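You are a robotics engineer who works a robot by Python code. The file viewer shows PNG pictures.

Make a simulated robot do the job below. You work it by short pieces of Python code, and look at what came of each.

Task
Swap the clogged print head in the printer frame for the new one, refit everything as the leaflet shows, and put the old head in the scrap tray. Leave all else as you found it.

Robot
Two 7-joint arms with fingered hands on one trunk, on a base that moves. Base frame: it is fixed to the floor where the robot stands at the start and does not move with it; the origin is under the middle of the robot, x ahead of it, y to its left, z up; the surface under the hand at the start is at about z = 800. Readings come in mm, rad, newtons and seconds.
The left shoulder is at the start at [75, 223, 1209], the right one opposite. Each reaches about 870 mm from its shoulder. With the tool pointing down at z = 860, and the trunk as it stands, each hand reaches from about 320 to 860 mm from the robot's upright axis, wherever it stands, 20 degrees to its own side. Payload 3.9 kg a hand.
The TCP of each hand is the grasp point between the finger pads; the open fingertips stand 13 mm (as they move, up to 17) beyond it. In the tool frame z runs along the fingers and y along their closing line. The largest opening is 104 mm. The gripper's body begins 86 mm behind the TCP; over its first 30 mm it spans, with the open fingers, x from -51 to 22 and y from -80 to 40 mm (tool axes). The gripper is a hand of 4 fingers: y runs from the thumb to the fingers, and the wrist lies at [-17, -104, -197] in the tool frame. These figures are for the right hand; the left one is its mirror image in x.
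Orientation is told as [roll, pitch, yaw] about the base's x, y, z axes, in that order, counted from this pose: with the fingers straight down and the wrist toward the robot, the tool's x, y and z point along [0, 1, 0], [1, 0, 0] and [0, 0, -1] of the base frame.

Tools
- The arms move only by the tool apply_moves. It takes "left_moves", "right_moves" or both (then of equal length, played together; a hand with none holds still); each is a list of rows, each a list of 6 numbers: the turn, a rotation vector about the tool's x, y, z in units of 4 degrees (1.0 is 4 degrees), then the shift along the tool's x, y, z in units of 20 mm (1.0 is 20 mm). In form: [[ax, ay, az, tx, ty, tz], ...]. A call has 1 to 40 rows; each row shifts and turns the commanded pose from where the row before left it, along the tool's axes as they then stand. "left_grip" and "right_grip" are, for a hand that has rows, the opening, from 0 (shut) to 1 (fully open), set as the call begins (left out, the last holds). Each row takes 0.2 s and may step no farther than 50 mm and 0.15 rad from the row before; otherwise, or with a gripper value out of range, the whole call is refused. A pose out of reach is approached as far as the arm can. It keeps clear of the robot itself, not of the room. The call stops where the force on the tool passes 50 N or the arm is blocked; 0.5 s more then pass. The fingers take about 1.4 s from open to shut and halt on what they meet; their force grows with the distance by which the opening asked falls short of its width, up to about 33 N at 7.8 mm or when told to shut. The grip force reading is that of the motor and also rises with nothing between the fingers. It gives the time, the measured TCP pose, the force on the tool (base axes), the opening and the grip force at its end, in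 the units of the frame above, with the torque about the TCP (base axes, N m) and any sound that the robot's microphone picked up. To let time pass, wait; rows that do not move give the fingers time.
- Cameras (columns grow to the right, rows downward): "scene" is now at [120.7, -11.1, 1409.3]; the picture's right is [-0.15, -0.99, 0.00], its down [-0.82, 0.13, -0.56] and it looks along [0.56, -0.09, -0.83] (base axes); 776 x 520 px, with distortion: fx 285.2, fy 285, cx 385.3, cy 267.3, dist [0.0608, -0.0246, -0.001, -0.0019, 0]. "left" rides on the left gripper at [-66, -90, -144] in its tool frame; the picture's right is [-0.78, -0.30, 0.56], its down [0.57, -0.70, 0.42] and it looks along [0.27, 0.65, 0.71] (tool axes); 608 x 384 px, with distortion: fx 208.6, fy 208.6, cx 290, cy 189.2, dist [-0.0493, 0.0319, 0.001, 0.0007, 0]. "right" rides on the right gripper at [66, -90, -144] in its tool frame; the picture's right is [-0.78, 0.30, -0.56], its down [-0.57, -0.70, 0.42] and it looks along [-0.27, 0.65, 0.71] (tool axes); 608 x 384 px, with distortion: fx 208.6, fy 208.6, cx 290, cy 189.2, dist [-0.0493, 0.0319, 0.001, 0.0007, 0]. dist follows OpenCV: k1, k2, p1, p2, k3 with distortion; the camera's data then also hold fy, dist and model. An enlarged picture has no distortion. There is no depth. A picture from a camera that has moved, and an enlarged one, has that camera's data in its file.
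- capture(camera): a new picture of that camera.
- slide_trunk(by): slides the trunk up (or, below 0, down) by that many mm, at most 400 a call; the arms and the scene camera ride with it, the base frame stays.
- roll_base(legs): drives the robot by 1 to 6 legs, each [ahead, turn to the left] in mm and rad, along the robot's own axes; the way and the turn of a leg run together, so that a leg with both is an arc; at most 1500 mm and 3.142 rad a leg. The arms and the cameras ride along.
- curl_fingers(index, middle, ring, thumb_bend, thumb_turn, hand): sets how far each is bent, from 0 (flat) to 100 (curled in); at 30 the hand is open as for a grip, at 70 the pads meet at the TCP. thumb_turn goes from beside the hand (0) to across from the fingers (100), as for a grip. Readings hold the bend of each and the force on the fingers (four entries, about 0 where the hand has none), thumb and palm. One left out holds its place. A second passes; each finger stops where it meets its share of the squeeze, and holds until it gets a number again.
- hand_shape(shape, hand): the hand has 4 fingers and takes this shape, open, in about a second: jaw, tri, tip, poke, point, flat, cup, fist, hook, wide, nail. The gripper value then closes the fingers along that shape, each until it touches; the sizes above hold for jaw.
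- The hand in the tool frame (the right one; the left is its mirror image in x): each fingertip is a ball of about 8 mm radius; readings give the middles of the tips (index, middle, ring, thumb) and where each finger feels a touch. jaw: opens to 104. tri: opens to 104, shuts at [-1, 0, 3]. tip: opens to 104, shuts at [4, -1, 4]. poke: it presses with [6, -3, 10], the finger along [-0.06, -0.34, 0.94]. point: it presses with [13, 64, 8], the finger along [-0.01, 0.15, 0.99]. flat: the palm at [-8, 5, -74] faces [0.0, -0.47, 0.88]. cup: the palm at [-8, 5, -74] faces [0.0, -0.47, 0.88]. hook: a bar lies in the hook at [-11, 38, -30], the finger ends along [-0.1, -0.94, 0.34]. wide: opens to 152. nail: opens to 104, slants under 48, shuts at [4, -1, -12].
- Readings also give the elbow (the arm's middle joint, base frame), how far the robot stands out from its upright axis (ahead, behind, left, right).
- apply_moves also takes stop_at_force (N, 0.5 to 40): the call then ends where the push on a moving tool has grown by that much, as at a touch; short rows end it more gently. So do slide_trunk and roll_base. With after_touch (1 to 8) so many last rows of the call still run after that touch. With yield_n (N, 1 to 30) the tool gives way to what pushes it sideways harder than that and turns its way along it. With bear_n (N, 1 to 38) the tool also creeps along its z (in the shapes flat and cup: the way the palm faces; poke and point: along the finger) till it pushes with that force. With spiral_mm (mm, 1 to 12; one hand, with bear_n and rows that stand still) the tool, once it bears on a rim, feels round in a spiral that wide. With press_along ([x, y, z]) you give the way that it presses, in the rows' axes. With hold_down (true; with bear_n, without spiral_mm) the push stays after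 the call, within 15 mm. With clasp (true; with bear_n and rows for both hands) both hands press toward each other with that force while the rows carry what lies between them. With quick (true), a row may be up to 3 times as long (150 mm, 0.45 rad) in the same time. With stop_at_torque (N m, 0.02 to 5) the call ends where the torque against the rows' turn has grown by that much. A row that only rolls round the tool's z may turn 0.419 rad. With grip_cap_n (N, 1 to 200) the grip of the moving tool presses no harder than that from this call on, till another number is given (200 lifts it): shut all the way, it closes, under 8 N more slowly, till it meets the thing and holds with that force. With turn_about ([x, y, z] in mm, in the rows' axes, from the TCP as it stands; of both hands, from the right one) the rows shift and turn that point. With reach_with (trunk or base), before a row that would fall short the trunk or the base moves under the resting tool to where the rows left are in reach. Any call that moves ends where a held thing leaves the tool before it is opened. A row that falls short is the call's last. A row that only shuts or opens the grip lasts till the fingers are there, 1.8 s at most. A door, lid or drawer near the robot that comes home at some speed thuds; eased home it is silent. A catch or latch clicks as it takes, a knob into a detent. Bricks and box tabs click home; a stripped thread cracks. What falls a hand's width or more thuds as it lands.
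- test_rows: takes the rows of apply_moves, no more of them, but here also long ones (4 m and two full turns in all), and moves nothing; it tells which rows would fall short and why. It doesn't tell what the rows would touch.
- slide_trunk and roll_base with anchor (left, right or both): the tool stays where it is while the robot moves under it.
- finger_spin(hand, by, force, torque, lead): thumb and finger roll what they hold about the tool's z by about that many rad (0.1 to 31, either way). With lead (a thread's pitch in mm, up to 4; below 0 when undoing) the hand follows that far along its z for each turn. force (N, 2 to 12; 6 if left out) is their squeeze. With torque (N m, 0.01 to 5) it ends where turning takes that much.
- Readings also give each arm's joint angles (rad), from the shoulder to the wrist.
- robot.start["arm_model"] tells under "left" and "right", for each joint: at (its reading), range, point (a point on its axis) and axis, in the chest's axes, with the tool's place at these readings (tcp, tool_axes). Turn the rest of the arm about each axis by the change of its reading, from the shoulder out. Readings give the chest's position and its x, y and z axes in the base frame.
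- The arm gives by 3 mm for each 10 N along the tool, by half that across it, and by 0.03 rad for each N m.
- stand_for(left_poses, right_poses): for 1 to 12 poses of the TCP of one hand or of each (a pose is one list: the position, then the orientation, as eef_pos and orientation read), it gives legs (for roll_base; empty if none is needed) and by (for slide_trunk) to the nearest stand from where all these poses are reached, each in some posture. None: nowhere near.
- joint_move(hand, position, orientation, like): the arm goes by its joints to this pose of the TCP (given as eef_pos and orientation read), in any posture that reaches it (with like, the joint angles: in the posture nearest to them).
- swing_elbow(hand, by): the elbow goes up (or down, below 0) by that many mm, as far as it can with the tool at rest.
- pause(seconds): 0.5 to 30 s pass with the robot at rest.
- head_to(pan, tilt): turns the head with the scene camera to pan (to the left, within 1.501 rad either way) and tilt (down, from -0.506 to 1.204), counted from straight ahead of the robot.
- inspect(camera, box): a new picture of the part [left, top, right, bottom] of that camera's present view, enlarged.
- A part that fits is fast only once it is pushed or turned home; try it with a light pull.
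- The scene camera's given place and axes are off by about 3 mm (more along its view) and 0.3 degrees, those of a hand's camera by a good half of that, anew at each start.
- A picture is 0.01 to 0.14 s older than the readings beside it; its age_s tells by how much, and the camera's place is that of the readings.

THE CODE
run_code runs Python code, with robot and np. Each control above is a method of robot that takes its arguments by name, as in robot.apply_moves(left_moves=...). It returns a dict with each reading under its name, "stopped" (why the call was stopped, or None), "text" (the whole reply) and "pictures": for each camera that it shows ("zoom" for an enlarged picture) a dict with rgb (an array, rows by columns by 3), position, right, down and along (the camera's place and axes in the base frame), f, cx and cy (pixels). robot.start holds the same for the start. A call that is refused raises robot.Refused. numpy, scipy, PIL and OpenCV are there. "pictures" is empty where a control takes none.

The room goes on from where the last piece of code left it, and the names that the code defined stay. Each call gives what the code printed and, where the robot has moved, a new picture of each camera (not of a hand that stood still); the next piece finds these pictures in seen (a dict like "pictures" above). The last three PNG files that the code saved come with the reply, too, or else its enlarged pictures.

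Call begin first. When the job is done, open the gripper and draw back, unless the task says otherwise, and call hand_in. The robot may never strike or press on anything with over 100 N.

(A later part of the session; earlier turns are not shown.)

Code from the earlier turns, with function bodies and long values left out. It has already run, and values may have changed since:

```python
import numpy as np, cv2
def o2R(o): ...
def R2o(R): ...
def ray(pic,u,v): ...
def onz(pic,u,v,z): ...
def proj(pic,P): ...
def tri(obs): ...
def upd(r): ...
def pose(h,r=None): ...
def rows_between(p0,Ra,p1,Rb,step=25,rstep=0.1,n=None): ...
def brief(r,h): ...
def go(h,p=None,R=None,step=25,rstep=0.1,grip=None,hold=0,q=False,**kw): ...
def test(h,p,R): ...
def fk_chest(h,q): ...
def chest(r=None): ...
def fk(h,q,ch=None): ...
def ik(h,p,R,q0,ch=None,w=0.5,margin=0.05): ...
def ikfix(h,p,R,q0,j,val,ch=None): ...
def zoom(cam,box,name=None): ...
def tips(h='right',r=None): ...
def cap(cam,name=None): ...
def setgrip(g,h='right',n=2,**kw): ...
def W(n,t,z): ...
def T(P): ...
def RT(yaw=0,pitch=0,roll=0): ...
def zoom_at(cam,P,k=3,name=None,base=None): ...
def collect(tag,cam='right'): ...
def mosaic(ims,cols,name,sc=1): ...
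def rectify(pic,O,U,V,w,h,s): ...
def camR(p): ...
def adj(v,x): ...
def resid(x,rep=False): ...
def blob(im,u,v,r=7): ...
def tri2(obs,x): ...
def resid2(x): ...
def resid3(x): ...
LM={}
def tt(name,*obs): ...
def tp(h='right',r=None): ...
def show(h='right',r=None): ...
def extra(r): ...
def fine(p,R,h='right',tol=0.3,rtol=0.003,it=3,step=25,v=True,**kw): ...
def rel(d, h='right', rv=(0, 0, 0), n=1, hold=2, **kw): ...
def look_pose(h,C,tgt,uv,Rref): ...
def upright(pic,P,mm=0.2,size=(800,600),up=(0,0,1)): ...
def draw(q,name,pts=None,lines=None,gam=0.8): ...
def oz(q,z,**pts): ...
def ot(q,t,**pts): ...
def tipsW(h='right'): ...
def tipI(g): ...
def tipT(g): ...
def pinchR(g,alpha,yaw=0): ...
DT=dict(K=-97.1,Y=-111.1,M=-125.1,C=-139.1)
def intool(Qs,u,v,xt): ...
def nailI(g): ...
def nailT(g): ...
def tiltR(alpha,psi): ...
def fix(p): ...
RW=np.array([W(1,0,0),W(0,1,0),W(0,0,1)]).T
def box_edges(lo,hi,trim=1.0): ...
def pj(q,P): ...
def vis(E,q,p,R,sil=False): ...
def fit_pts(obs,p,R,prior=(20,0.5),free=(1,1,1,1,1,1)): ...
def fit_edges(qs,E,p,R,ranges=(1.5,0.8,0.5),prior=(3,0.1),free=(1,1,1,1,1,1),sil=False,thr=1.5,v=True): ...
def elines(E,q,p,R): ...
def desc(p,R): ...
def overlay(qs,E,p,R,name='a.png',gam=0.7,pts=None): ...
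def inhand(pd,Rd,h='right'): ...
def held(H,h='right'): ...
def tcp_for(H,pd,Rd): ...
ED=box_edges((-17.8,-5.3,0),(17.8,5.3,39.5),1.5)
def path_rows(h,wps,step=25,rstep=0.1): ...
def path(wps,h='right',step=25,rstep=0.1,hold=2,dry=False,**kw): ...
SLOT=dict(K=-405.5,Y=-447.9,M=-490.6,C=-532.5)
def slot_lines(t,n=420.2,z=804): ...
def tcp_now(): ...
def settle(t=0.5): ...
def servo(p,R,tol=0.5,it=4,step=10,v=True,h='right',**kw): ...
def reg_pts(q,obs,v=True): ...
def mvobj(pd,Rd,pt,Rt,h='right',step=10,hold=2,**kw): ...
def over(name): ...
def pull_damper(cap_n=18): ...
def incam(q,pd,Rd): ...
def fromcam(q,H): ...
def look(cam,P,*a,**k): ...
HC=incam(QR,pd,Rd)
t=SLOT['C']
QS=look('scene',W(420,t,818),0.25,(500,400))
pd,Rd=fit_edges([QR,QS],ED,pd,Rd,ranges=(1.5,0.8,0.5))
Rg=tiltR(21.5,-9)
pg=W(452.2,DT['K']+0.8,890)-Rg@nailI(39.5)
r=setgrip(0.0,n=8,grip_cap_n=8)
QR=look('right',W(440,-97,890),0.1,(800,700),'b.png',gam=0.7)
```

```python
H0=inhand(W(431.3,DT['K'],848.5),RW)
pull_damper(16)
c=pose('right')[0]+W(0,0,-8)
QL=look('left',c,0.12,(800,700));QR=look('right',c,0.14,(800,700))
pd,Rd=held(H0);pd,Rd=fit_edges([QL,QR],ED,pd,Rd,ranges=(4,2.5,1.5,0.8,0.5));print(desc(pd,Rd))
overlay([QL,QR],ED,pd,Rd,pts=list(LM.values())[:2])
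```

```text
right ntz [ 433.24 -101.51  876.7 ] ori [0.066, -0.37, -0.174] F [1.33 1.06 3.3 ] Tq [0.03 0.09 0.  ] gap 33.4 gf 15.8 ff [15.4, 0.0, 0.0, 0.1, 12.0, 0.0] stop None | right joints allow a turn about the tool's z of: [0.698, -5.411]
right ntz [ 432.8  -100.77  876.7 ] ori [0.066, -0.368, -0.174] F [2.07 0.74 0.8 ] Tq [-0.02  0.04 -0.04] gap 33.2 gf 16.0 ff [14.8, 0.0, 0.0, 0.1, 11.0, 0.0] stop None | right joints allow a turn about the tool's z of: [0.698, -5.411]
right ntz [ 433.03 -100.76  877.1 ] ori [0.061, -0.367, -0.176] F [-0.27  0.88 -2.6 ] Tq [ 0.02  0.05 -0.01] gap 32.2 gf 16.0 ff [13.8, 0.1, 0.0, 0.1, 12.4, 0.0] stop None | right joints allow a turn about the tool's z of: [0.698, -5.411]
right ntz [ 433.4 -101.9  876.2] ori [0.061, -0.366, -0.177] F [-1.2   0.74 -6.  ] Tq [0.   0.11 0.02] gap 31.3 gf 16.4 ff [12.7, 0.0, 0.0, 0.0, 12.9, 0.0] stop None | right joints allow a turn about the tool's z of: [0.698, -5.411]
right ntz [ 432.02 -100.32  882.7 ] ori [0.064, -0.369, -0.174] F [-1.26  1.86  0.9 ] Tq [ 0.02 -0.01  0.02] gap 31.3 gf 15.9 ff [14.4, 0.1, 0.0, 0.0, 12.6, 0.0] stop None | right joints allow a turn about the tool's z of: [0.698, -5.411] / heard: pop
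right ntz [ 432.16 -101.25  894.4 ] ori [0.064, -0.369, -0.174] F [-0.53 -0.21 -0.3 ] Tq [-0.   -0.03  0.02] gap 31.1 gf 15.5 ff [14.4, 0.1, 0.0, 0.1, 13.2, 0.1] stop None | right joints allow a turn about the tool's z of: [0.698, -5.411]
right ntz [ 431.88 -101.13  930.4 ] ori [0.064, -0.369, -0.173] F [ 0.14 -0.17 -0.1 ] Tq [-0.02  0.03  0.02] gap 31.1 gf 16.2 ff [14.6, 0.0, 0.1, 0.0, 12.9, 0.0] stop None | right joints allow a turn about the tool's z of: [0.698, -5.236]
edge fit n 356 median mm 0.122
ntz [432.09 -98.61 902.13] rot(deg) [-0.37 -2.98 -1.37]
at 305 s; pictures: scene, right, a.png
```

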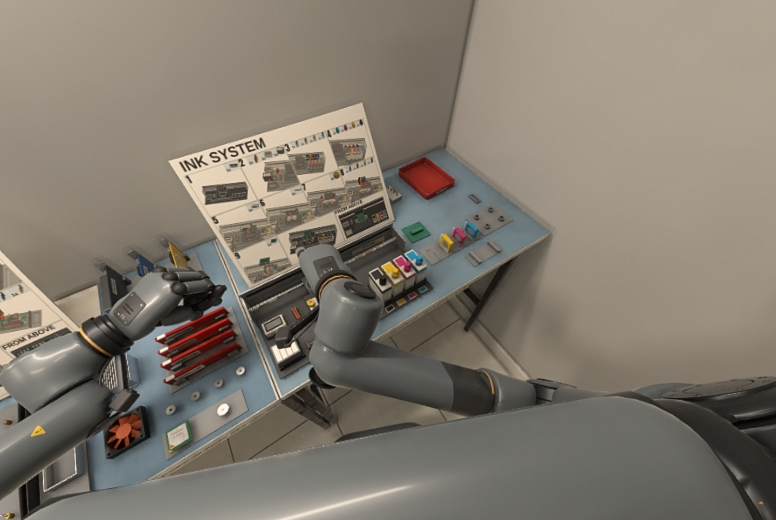

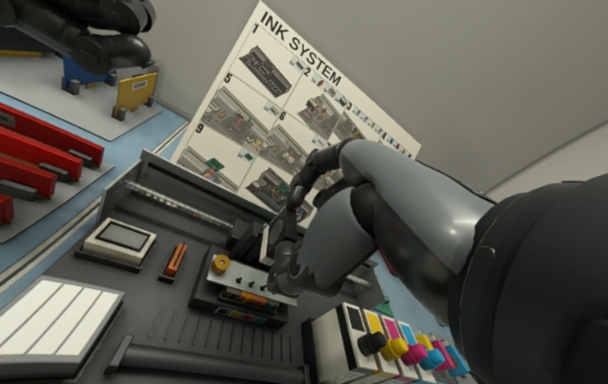

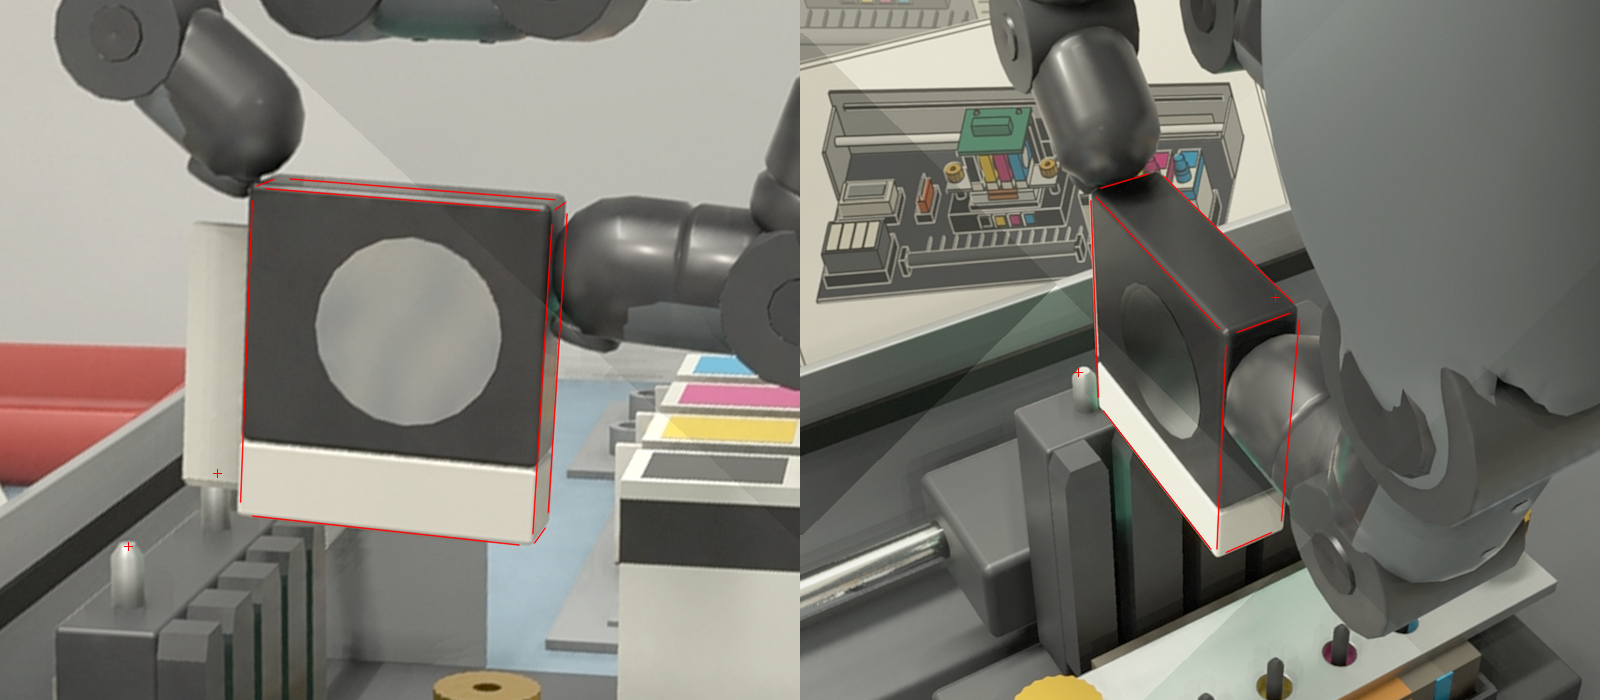

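```python
reg_pts(QL,[(LM['pinL'],(128,543))]);reg_pts(QR,[(LM['pinL'],(283,370))])
pd,Rd=fit_edges([QL,QR],ED,pd,Rd,ranges=(1.5,0.8,0.5));print(desc(pd,Rd))
HC=incam(QR,pd,Rd);HM=inhand(pd,Rd);t=SLOT['K']
wps=[tcp_for(HM,W(465,-120,925),RW),tcp_for(HM,W(465,-400,925),RW),tcp_for(HM,W(420.2,t,880),RW),tcp_for(HM,W(420.2,t,835),RW)]
r=path(wps,step=22,hold=0)
r=go('right',*tcp_for(HM,W(420.2,t,811),RW),step=6,hold=3,q=True,stop_at_force=4);show()
QR=look('right',W(420,t,818),0.12,(800,700));QS=look('scene',W(420,t,818),0.25,(500,400))
pd,Rd=fromcam(QR,HC);print(desc(pd,Rd));overlay([QR,QS],ED,pd,Rd,pts=[W(398.6,t+8.75,804),W(441.8,t+8.75,804)])
```

```text
reg left [-0.06  0.06 -0.3 ] res [0.   0.01]
reg right [ 0.19  0.76 -0.2 ] res [-0.02  0.01]
edge fit n 376 median mm 0.107
ntz [431.96 -97.83 902.03] rot(deg) [-0.54 -2.95 -1.14]
right ntz [ 421.96 -410.2   863.6 ] ori [0.057, -0.316, -0.146] F [-0.25 -0.33  1.2 ] Tq [-0.   -0.01  0.  ] gap 30.6 gf 15.8 ff [14.0, 0.0, 0.0, 0.0, 12.8, 0.1] stop None | right joints allow a turn about the tool's z of: [1.396, -4.014]
right ntz [ 421.87 -408.41  840.2 ] ori [0.068, -0.319, -0.159] F [-0.21  0.53  0.1 ] Tq [-0.01 -0.02 -0.01] gap 30.6 gf 16.0 ff [14.1, 0.0, 0.0, 0.1, 12.8, 0.0] stop None | right joints allow a turn about the tool's z of: [1.222, -4.887]
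ntz [ 421.12 -403.88  812.03] rot(deg) [ 0.22 -0.09 -0.05]
at 311 s; pictures: scene, right, a.png
```

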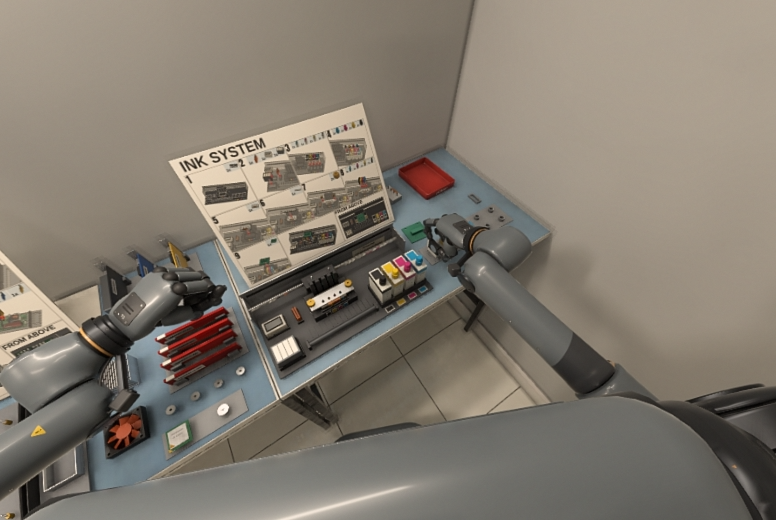

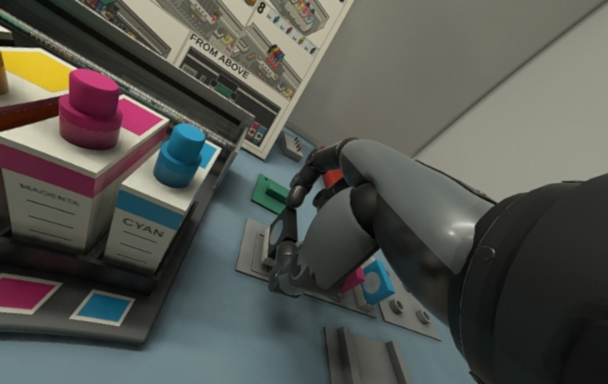

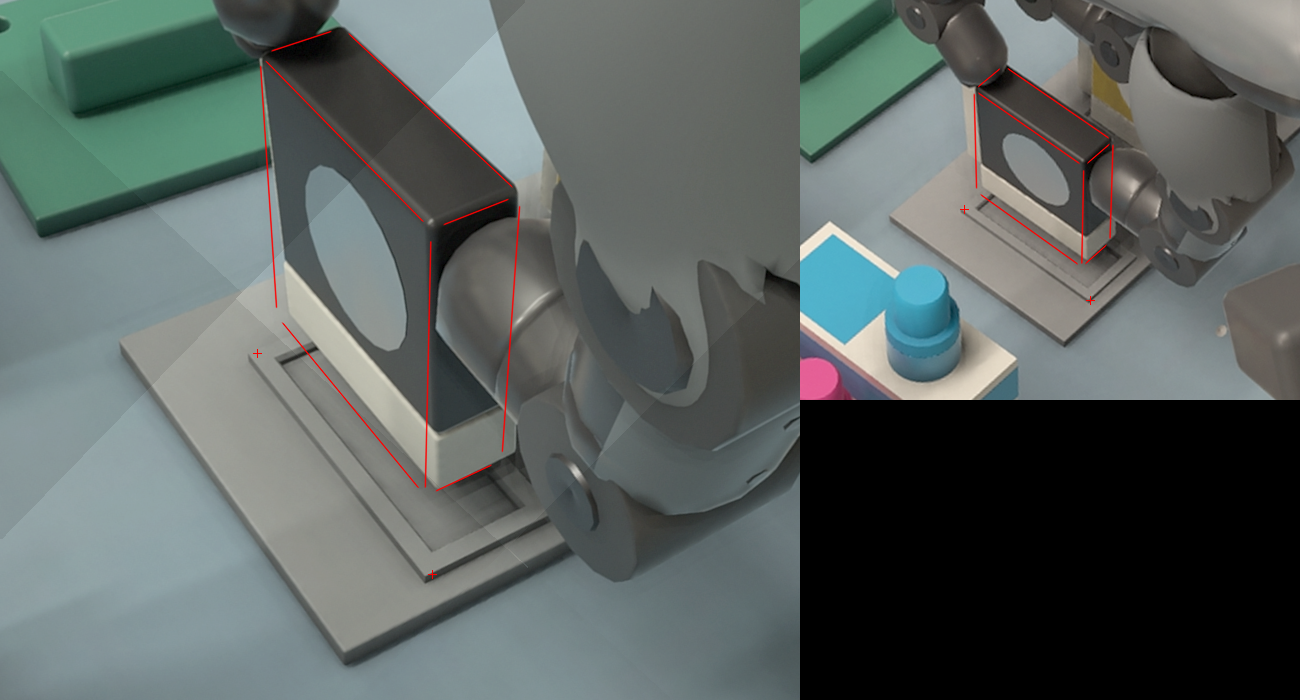

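```python
reg_pts(QR,[(W(398.6,t+8.75,804),(426,576)),(W(441.8,t+8.75,804),(249,354))]);reg_pts(QS,[(W(398.6,t+8.75,804),(291,300)),(W(441.8,t+8.75,804),(164,209))])
pd,Rd=fromcam(QR,HC);pd,Rd=fit_edges([QR,QS],ED,pd,Rd,ranges=(2.5,1.5,0.8,0.5));print(desc(pd,Rd));overlay([QR,QS],ED,pd,Rd,'b.png')
r=mvobj(pd,Rd,W(420.2,t,807),RW);show()
r=rel((0,0,-8),n=16,hold=0,stop_at_force=2.5);show()
QR=look('right',W(420,t,818),0.14,(700,600),'a.png')
```

```text
reg right [ 0.11 -1.1  -0.44] res [-0.12 -0.02  0.14  0.02]
reg scene [ 0.08  0.11 -0.09] res [-0.03 -0.    0.03  0.  ]
edge fit n 296 median mm 0.101
ntz [ 422.88 -407.62  809.47] rot(deg) [-0.75  0.65  0.24]
right ntz [ 417.59 -406.22  837.2 ] ori [0.083, -0.324, -0.166] F [-0.41  0.07  0.6 ] Tq [ 0.05 -0.01  0.03] gap 30.6 gf 16.2 ff [14.2, 0.1, 0.0, 0.0, 12.7, 0.0] stop None | right joints allow a turn about the tool's z of: [1.222, -0.698]
right ntz [ 417.86 -405.58  832.2 ] ori [0.083, -0.324, -0.166] F [-0.85 -0.94  0.9 ] Tq [-0.01  0.    0.01] gap 31.5 gf 16.4 ff [14.9, 0.0, 0.0, 0.0, 12.9, 0.0] stop stopped in row 14 (right hand): the force on the tool changed by as much as was asked; the commanded pose now lies on the row's line, as far along as the tool got | right joints allow a turn about the tool's z of: [1.047, -0.698] / stopped in row 14 (right hand): the force on the tool changed by as much as was asked; the commanded pose now lies on the row's line, as far along as the tool got
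at 315 s; pictures: scene, right, b.png, a.png
```

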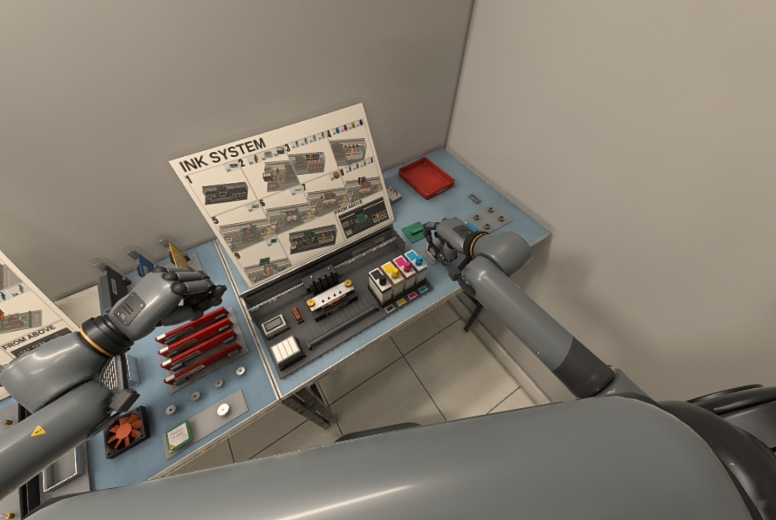

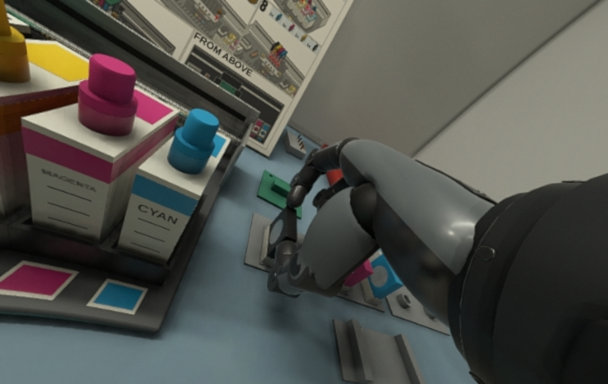

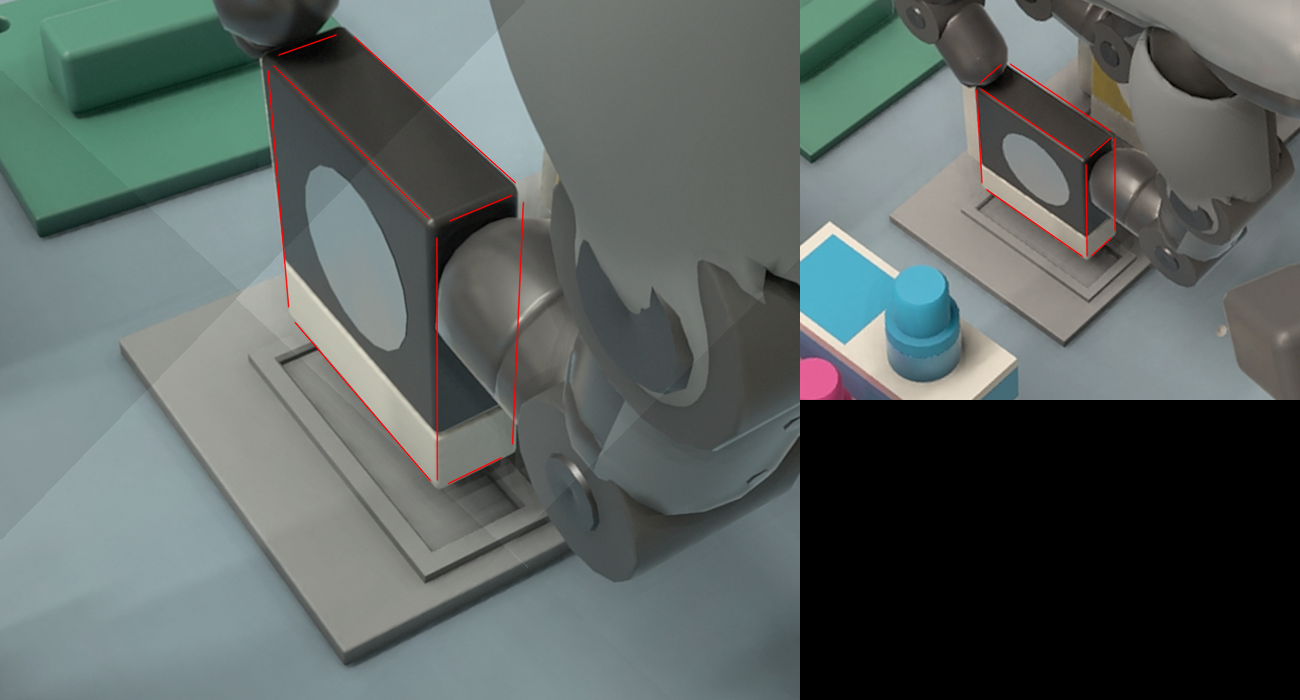

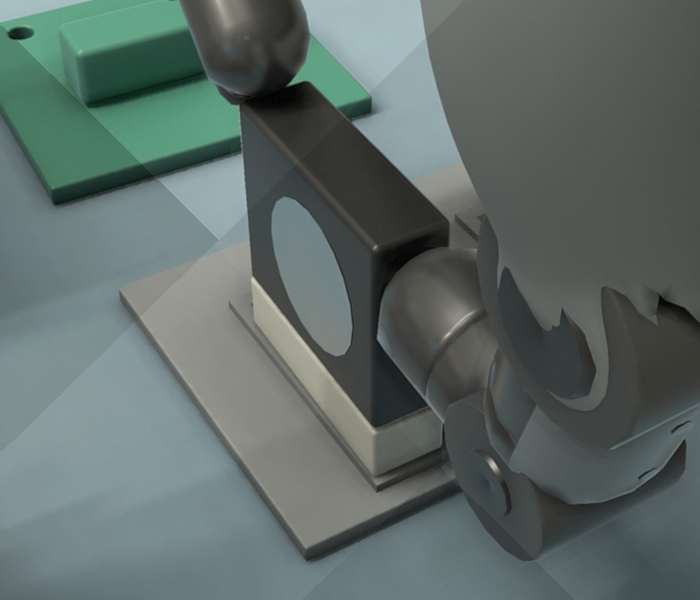

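```python
r=rel((0,0,3.5),n=2,hold=0);r=rel((0.8,-1.7,0),n=1);show()
r=rel((0,0,-7),n=14,hold=0,stop_at_force=2.5);show()
QR=look('right',W(420,t,812),0.1,(800,700),'a.png');QS=look('scene',W(420,t,818),0.2,(500,400),'b.png')
```

```text
right ntz [ 418.53 -408.05  836.  ] ori [0.083, -0.326, -0.166] F [-0.39 -0.16 -0.1 ] Tq [0.02 0.   0.02] gap 31.2 gf 15.7 ff [14.4, 0.0, 0.1, 0.1, 12.5, 0.1] stop None | right joints allow a turn about the tool's z of: [1.047, -4.887]
right ntz [ 419.45 -406.7   833.6 ] ori [0.083, -0.324, -0.166] F [-0.28  1.1   1.6 ] Tq [0.02 0.01 0.01] gap 31.2 gf 16.1 ff [14.6, 0.1, 0.1, 0.0, 12.9, 0.0] stop stopped in row 11 (right hand): the force on the tool changed by as much as was asked; the commanded pose now lies on the row's line, as far along as the tool got | right joints allow a turn about the tool's z of: [1.047, -0.698] / stopped in row 11 (right hand): the force on the tool changed by as much as was asked; the commanded pose now lies on the row's line, as far along as the tool got
at 319 s; pictures: scene, a.png, b.png
```

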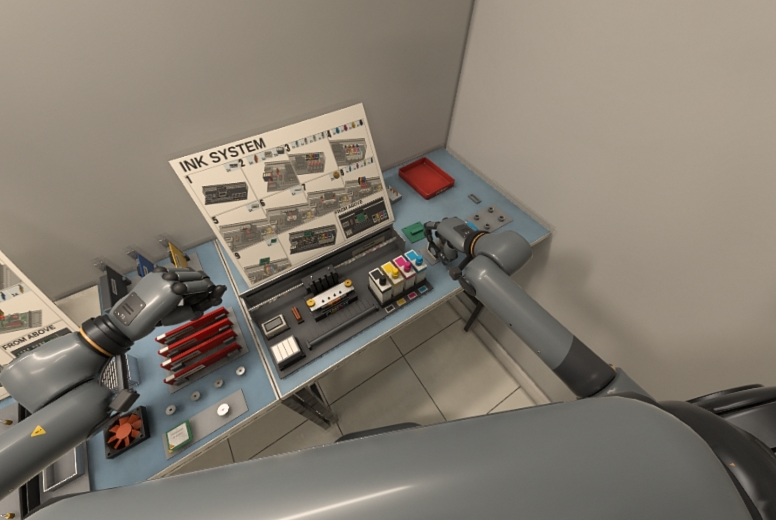

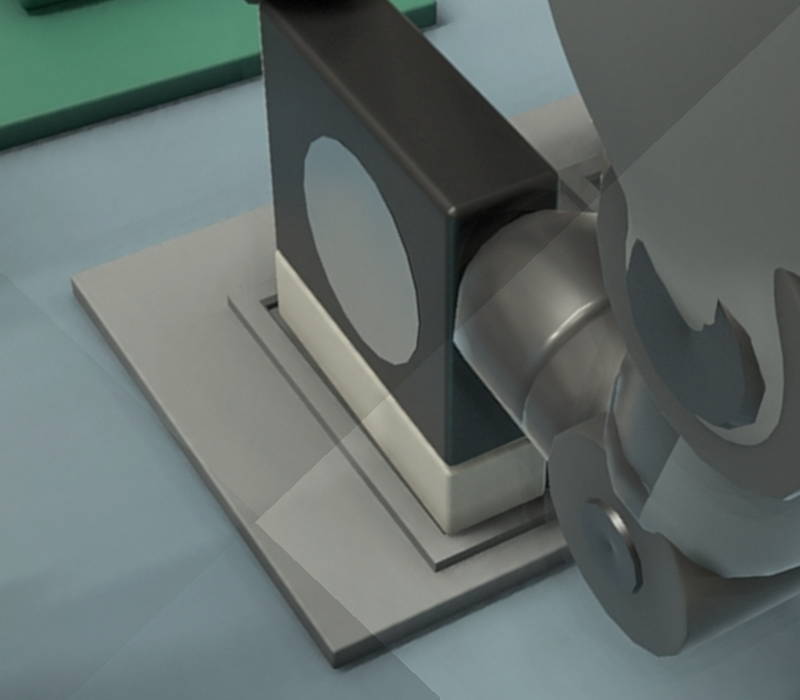

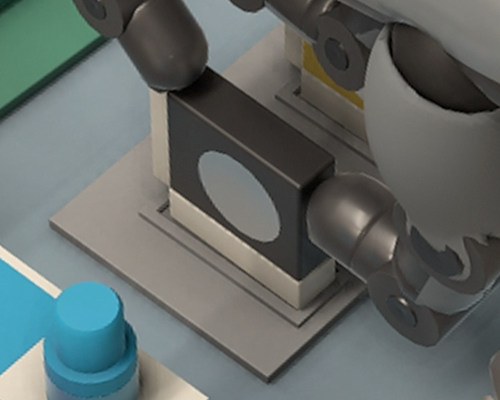

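```python
r=setgrip(0.0,n=3,grip_cap_n=5)
r=setgrip(0.42,n=6);show()
r=rel((0,0,50),n=5,hold=1)
r=path([(W(450,-400,950),RT(0)),(W(465,-200,930),RT(-0.1))],step=25)
QS=look('scene',W(420,-470,818),0.4,(600,400),'c.png')
QR=look('right',W(432,-118,850),0.14,(900,700),'a.png',pts=list(LM.values())[:4],gam=0.7)
QL=look('left',W(432,-118,850),0.11,(900,700),'b.png',pts=list(LM.values())[:4],gam=0.7)
```

```text
right ntz [ 419.63 -406.78  833.4 ] ori [0.083, -0.326, -0.166] F [-1.24 -0.34  0.3 ] Tq [ 0.01 -0.01  0.01] gap 42.9 gf 0.1 ff [0.0, 0.1, 0.0, 0.1, 0.1, 0.0] stop None | right joints allow a turn about the tool's z of: [1.047, -0.698]
right ntz [ 464.92 -200.22  929.8 ] ori [0.0, 0.0, -0.098] F [-0.4   0.83  0.9 ] Tq [-0.03 -0.03 -0.01] gap 42.7 gf 0.0 ff [0.0, 0.1, 0.0, 0.0, 0.0, 0.1] stop None | right joints allow a turn about the tool's z of: [0.873, -4.014]
at 327 s; pictures: scene, right, c.png, a.png, b.png
```

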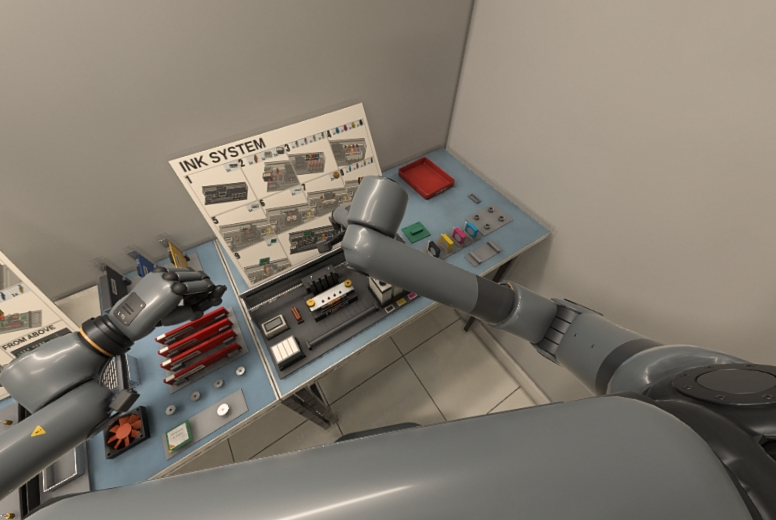

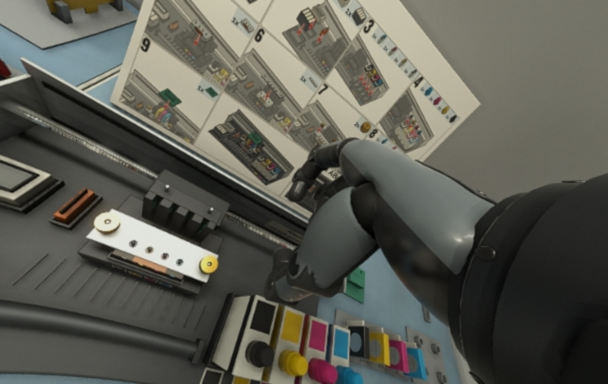

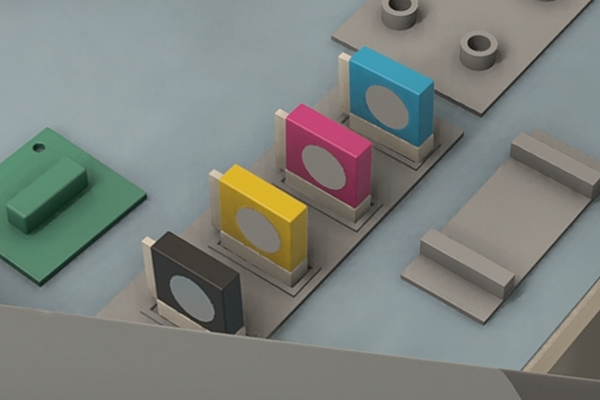

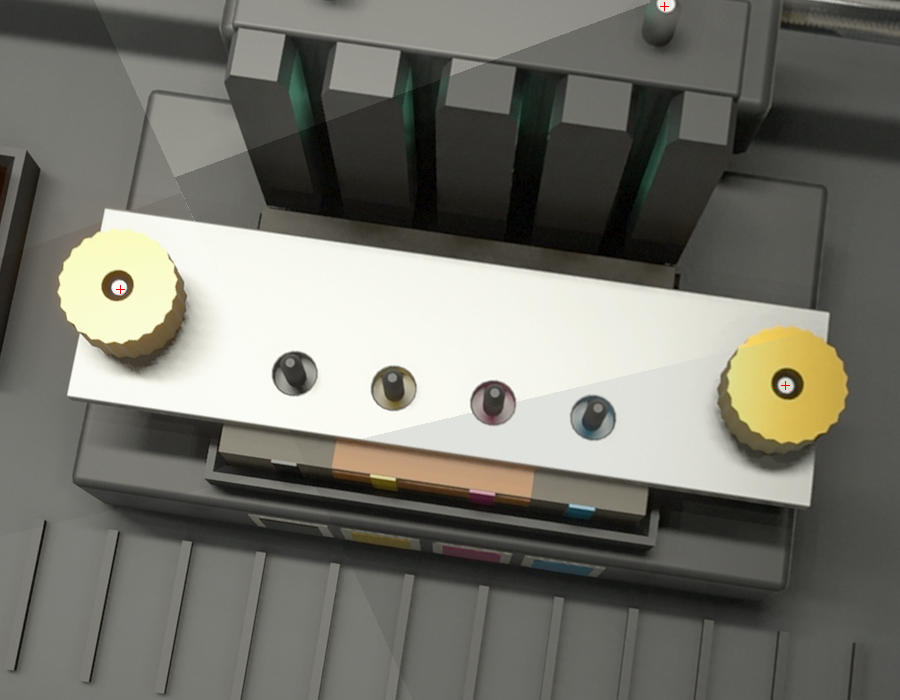

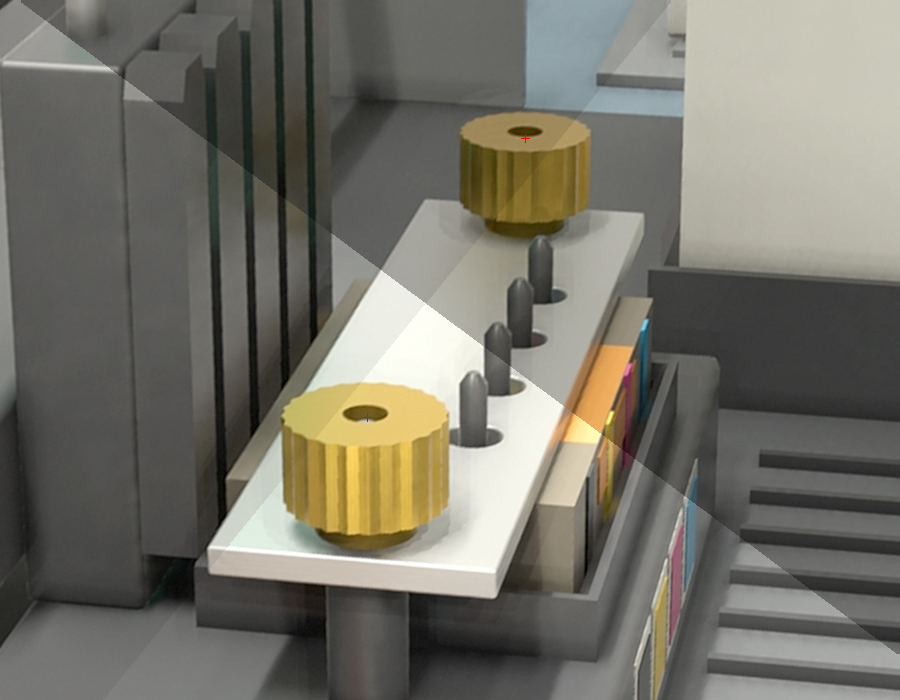

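```python
reg_pts(QR,[(LM['studL'],blob(QR['rgb'],119,287,6)),(LM['studR'],blob(QR['rgb'],786,385,6)),(LM['pinR'],(665,5))])
QRp,QLp=QR,QL
FE={}
for k,a,b in [('spK',(289,361),(473,373)),('spY',(393,377),(498,324)),('spM',(495,392),(520,279)),('spC',(598,406),(541,237)),('pBL',(105,209),(209,547)),('pBR',(829,312),(425,200)),('pFR',(809,506),(644,213)),('pFL',(68,396),(497,573)),('hFL',(219,456),(575,505)),('hFR',(645,517),(652,299)),('hBL',(265,208),(227,478)),('hBR',(676,266),(357,281)),('rimFL',(207,471),(598,598)),('rimFR',(656,537),(677,363)),('nutL',(118,286),(365,413)),('nutR',(787,384),(525,131))]:
    FE[k]=tt(k,(QR,*a),(QL,*b))
ot(QL,-67,plbotF=(497,598),plbotB=(209,573))
ot(QL,-85.5,rimF=(598,598),rimB=(196,560),rimFbot=(598,660),rimBbot=(196,626))
ot(QL,-88,wallbot=(30,602),ribbot=(150,556),ribbotF=(195,556),walltop=(125,68))
ot(QL,-65.3,nutkbot=(365,535));ot(QL,-73.2,nl=(283,420),nr=(449,425),postL=(328,650),postR=(408,650))
```

```text
reg right [ 0.01 -0.02 -0.45] res [ 0.07  0.17 -0.04 -0.06 -0.03 -0.11]
spK [425.56 -96.9  856.17] [0.15, 0.15]
spY [ 425.54 -111.2   856.15] [0.12, 0.12]
spM [ 425.58 -125.14  856.22] [0.09, 0.09]
spC [ 425.67 -139.15  856.32] [0.17, 0.17]
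pBL [445.17 -66.04 848.91] [0.0, 0.0]
pBR [ 445.55 -170.    849.18] [0.04, 0.04]
pFR [ 417.72 -170.02  849.31] [0.08, 0.08]
pFL [417.45 -66.27 848.69] [0.19, 0.19]
hFL [413.07 -88.2  846.21] [0.23, 0.23]
hFR [ 413.48 -148.26  846.15] [0.14, 0.14]
hBL [449.53 -88.21 846.1 ] [0.09, 0.09]
hBR [ 449.68 -148.2   845.96] [0.29, 0.29]
rimFL [411.   -85.53 837.48] [0.61, 0.61]
rimFR [ 411.37 -151.12  837.17] [0.61, 0.61]
nutL [431.39 -73.09 861.01] [0.02, 0.02]
nutR [ 431.57 -163.12  861.26] [0.03, 0.03]
plbotF [417.38 -67.   845.69]; plbotB [445.54 -67.   845.67]; 
rimF [410.39 -85.5  837.44]; rimB [452.24 -85.5  837.79]; rimFbot [410.27 -85.5  830.46]; rimBbot [452.48 -85.5  830.19]; 
wallbot [471.37 -88.   829.94]; ribbot [457.94 -88.   836.56]; ribbotF [453.07 -88.   837.  ]; walltop [458.52 -88.   889.3 ]; 
nutkbot [429.72 -65.3  851.91]; 
nl [439.48 -73.2  859.57]; nr [423.23 -73.2  860.39]; postL [435.41 -73.2  835.28]; postR [427.34 -73.2  836.08];
at 327 s; pictures: none, as the robot has not moved
```

```python
r=upd(robot.hand_shape(shape='tip',hand='right'));r=setgrip(0.25,n=6,grip_cap_n=12);print(tips())
NUTC=np.array([4.4,-0.9,3.6])
NR=W(431.55,-163.1,858.7);NL=W(431.3,-73.15,858.7)
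Rn=RT(np.radians(-25));pn=NR-Rn@NUTC
r=path([(pn+[0,0,60],Rn),(pn+[0,0,12],Rn)],step=15,hold=3)
QR=look('right',NR+[0,0,8],0.1,(800,700),gam=0.7);QL=look('left',NR+[0,0,8],0.1,(800,700),gam=0.7)
tw=tipsW();p,R=pose('right')
i1=draw(QR,'a.png',pts=[LM['studR'],LM['pinR'],tw[0],tw[3]],gam=0.7);i2=draw(QL,'b.png',pts=[LM['studR'],LM['pinR'],tw[0],tw[3]],gam=0.7)
```

```text
[[  9.3  18.9   3.4]
 [-10.7  -4.  -45.2]
 [-30.1  -7.  -53.6]
 [  0.1 -20.4   3. ]]
right ntz [ 429.85 -166.76  875.9 ] ori [-0.002, -0.001, -0.438] F [0.08 0.18 0.7 ] Tq [ 0.01  0.03 -0.02] gap 24.0 gf 0.1 ff [0.0, 0.1, 0.0, 0.0, 0.1, 0.1] stop None | right joints allow a turn about the tool's z of: [0.524, -4.538]
at 333 s; pictures: scene, right, a.png, b.png
```

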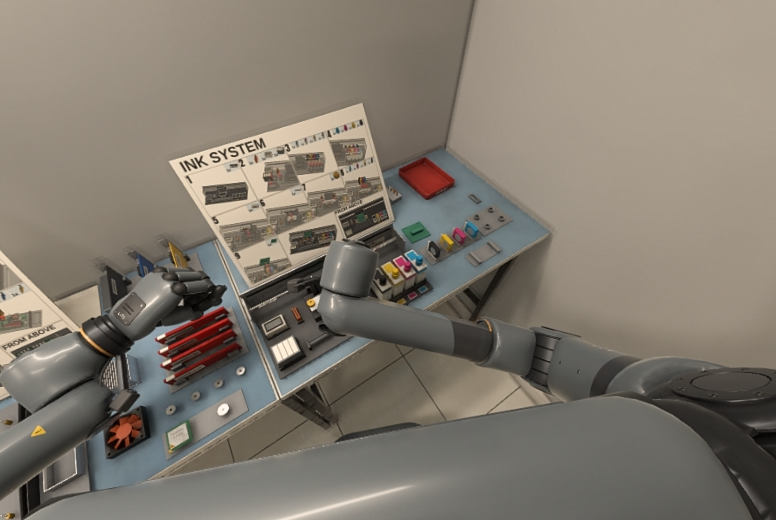

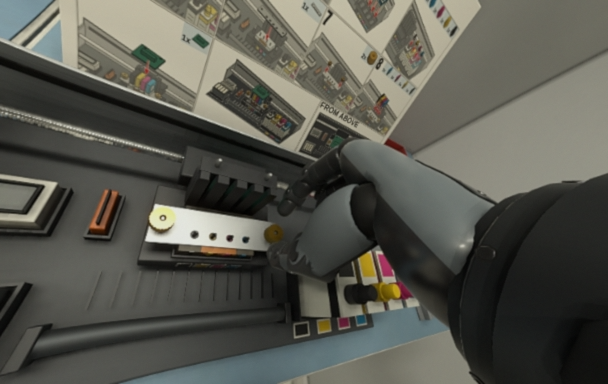

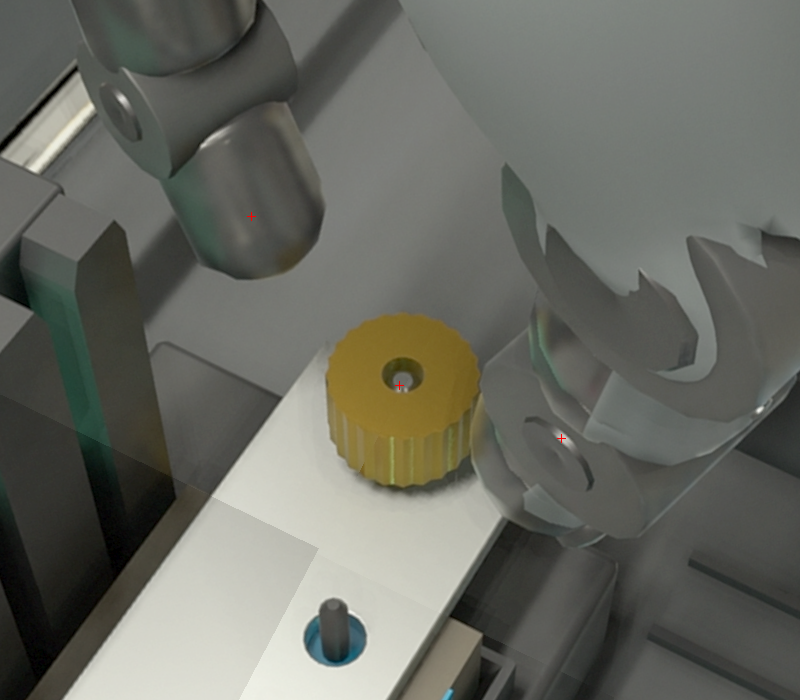

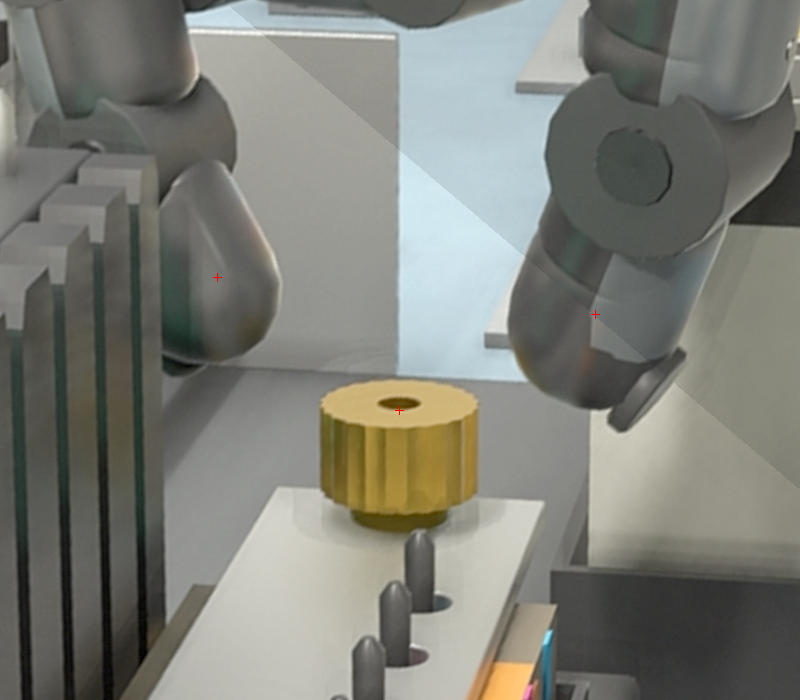

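```python
r=rel((-0.3,0,-12.3),n=6,hold=2,stop_at_force=4);show()
r=setgrip(0.0,n=5,grip_cap_n=8);show();print(tips())
Q0=look('left',NR+[0,0,3],0.07,(700,600));i1=draw(Q0,'a.png',gam=0.7)
r=upd(robot.finger_spin(hand='right',by=-3.0,force=8));show();print(tips())
Q1=look('left',NR+[0,0,3],0.07,(700,600));i2=draw(Q1,'a.png',gam=0.7);mosaic([i1,i2],2,'a.png')
```

```text
right ntz [ 429.35 -166.66  862.8 ] ori [-0.002, -0.001, -0.438] F [0.57 0.3  0.1 ] Tq [-0.02  0.04  0.  ] gap 24.0 gf 0.0 ff [0.0, 0.1, 0.1, 0.0, 0.1, 0.0] stop None | right joints allow a turn about the tool's z of: [0.698, -4.538]
right ntz [ 429.54 -166.74  862.7 ] ori [-0.002, 0.0, -0.442] F [ 0.58  0.84 -0.2 ] Tq [ 0.01 -0.   -0.04] gap 10.7 gf 8.1 ff [7.6, 0.1, 0.1, 0.1, 7.3, 0.1] stop None | right joints allow a turn about the tool's z of: [0.698, -4.538]
[[  8.3  11.7   4.1]
 [-10.7  -3.2 -56.8]
 [-30.2  -5.3 -63.7]
 [ -0.4 -14.1   2.1]]
right ntz [ 436.14 -160.34  871.6 ] ori [-0.007, 0.003, -0.4] F [-3.09 -0.08  1.9 ] Tq [ 0.05  0.03 -0.01] gap 0.0 gf 8.1 ff [0.1, 0.0, 0.0, 0.1, 5.4, 0.0] stop the grip shut on nothing | fingers rolled: -1.134 / strokes: 2 / stopped: the grip shut on nothing
[[  7.4   1.7   3. ]
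 [-11.1  -2.9 -46.3]
 [-29.7  -6.8 -54. ]
 [ -0.8  -9.4   2.8]]
at 372 s; pictures: scene, right, a.png
```

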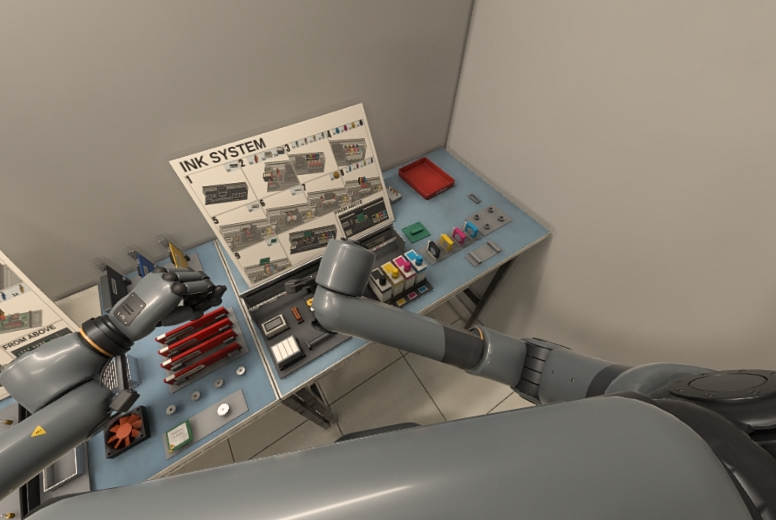

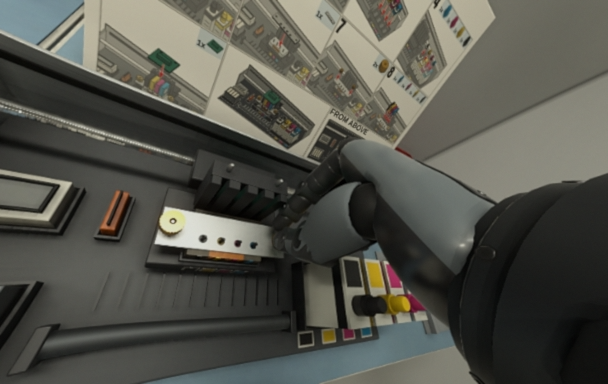

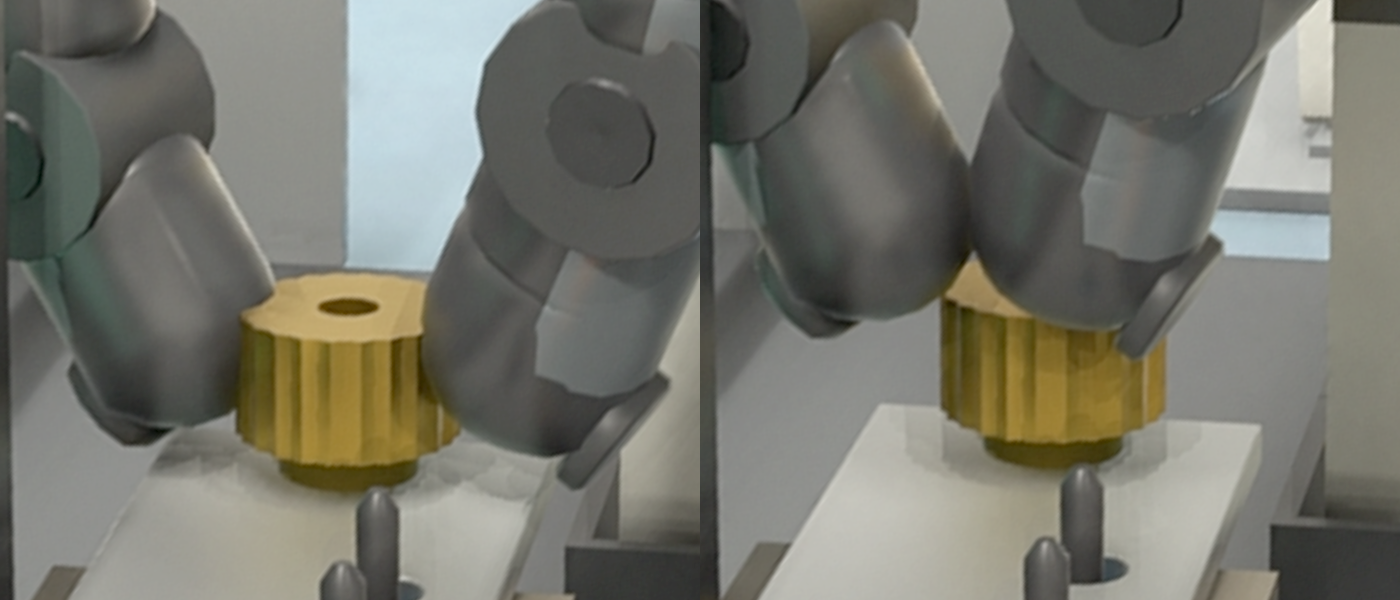

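```python
print(r['text'][-500:])
r=rel((0,0,4),n=2,hold=0)
r=setgrip(0.25,n=6);show()
r=path([(pn+[0,0,13],Rn)],step=5,hold=3);print(tips())
QR=look('right',NR+[0,0,8],0.1,(800,700),gam=0.7);QL=look('left',NR+[0,0,8],0.1,(800,700),gam=0.7)
tw=tipsW();p,R=pose('right')
i1=draw(QR,'a.png',pts=[LM['studR'],FE['spC'],tw[0],tw[3]],gam=0.7);i2=draw(QL,'a.png',pts=[LM['studR'],FE['spC'],FE['spM'],tw[0],tw[3]],gam=0.7);mosaic([i1,i2],2,'a.png')
```

```text
8, -9.4, 2.8]]
right_touch: [-, -, -, [-1.8, -8.6, 10.0]]
right_joint angles: [0.367, 0.278, -0.995, 1.998, -0.12, -1.649, 1.096]
right_elbow: [198.5, -271.9, 945.7]
trunk travel left (down, up): [-660.0, 280.0]
robot x, y, heading: [5.7, -0.4, -0.001]
stands out: [507.0, 235.0, 575.0, 338.0]
chest position: [0.2, -0.2, 1205.2]
chest axes: [[1.0, 0.0, 0.0005], [0.0, 1.0, 0.0], [-0.0005, 0.0, 1.0]]
head pan, tilt: [-0.157, 0.976]
fingers rolled: -1.134
strokes: 2
stopped: the grip shut on nothing
right ntz [ 438.   -162.56  872.3 ] ori [-0.007, 0.003, -0.401] F [-0.97  0.53  0.7 ] Tq [ 0.05 -0.   -0.03] gap 23.6 gf 0.0 ff [0.0, 0.0, 0.0, 0.0, 0.0, 0.0] stop None | right joints allow a turn about the tool's z of: [0.698, -4.538]
right ntz [ 430.86 -166.44  877.  ] ori [0.003, 0.002, -0.433] F [-0.34  0.47  0.6 ] Tq [ 0.02 -0.04 -0.02] gap 23.6 gf 0.1 ff [0.0, 0.1, 0.0, 0.0, 0.0, 0.1] stop None | right joints allow a turn about the tool's z of: [0.698, -4.538]
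[[  9.2  19.5   5.3]
 [-10.9  -4.3 -46.4]
 [-30.2  -6.6 -53.8]
 [  0.4 -21.5   3.1]]
at 376 s; pictures: scene, right, a.png
```

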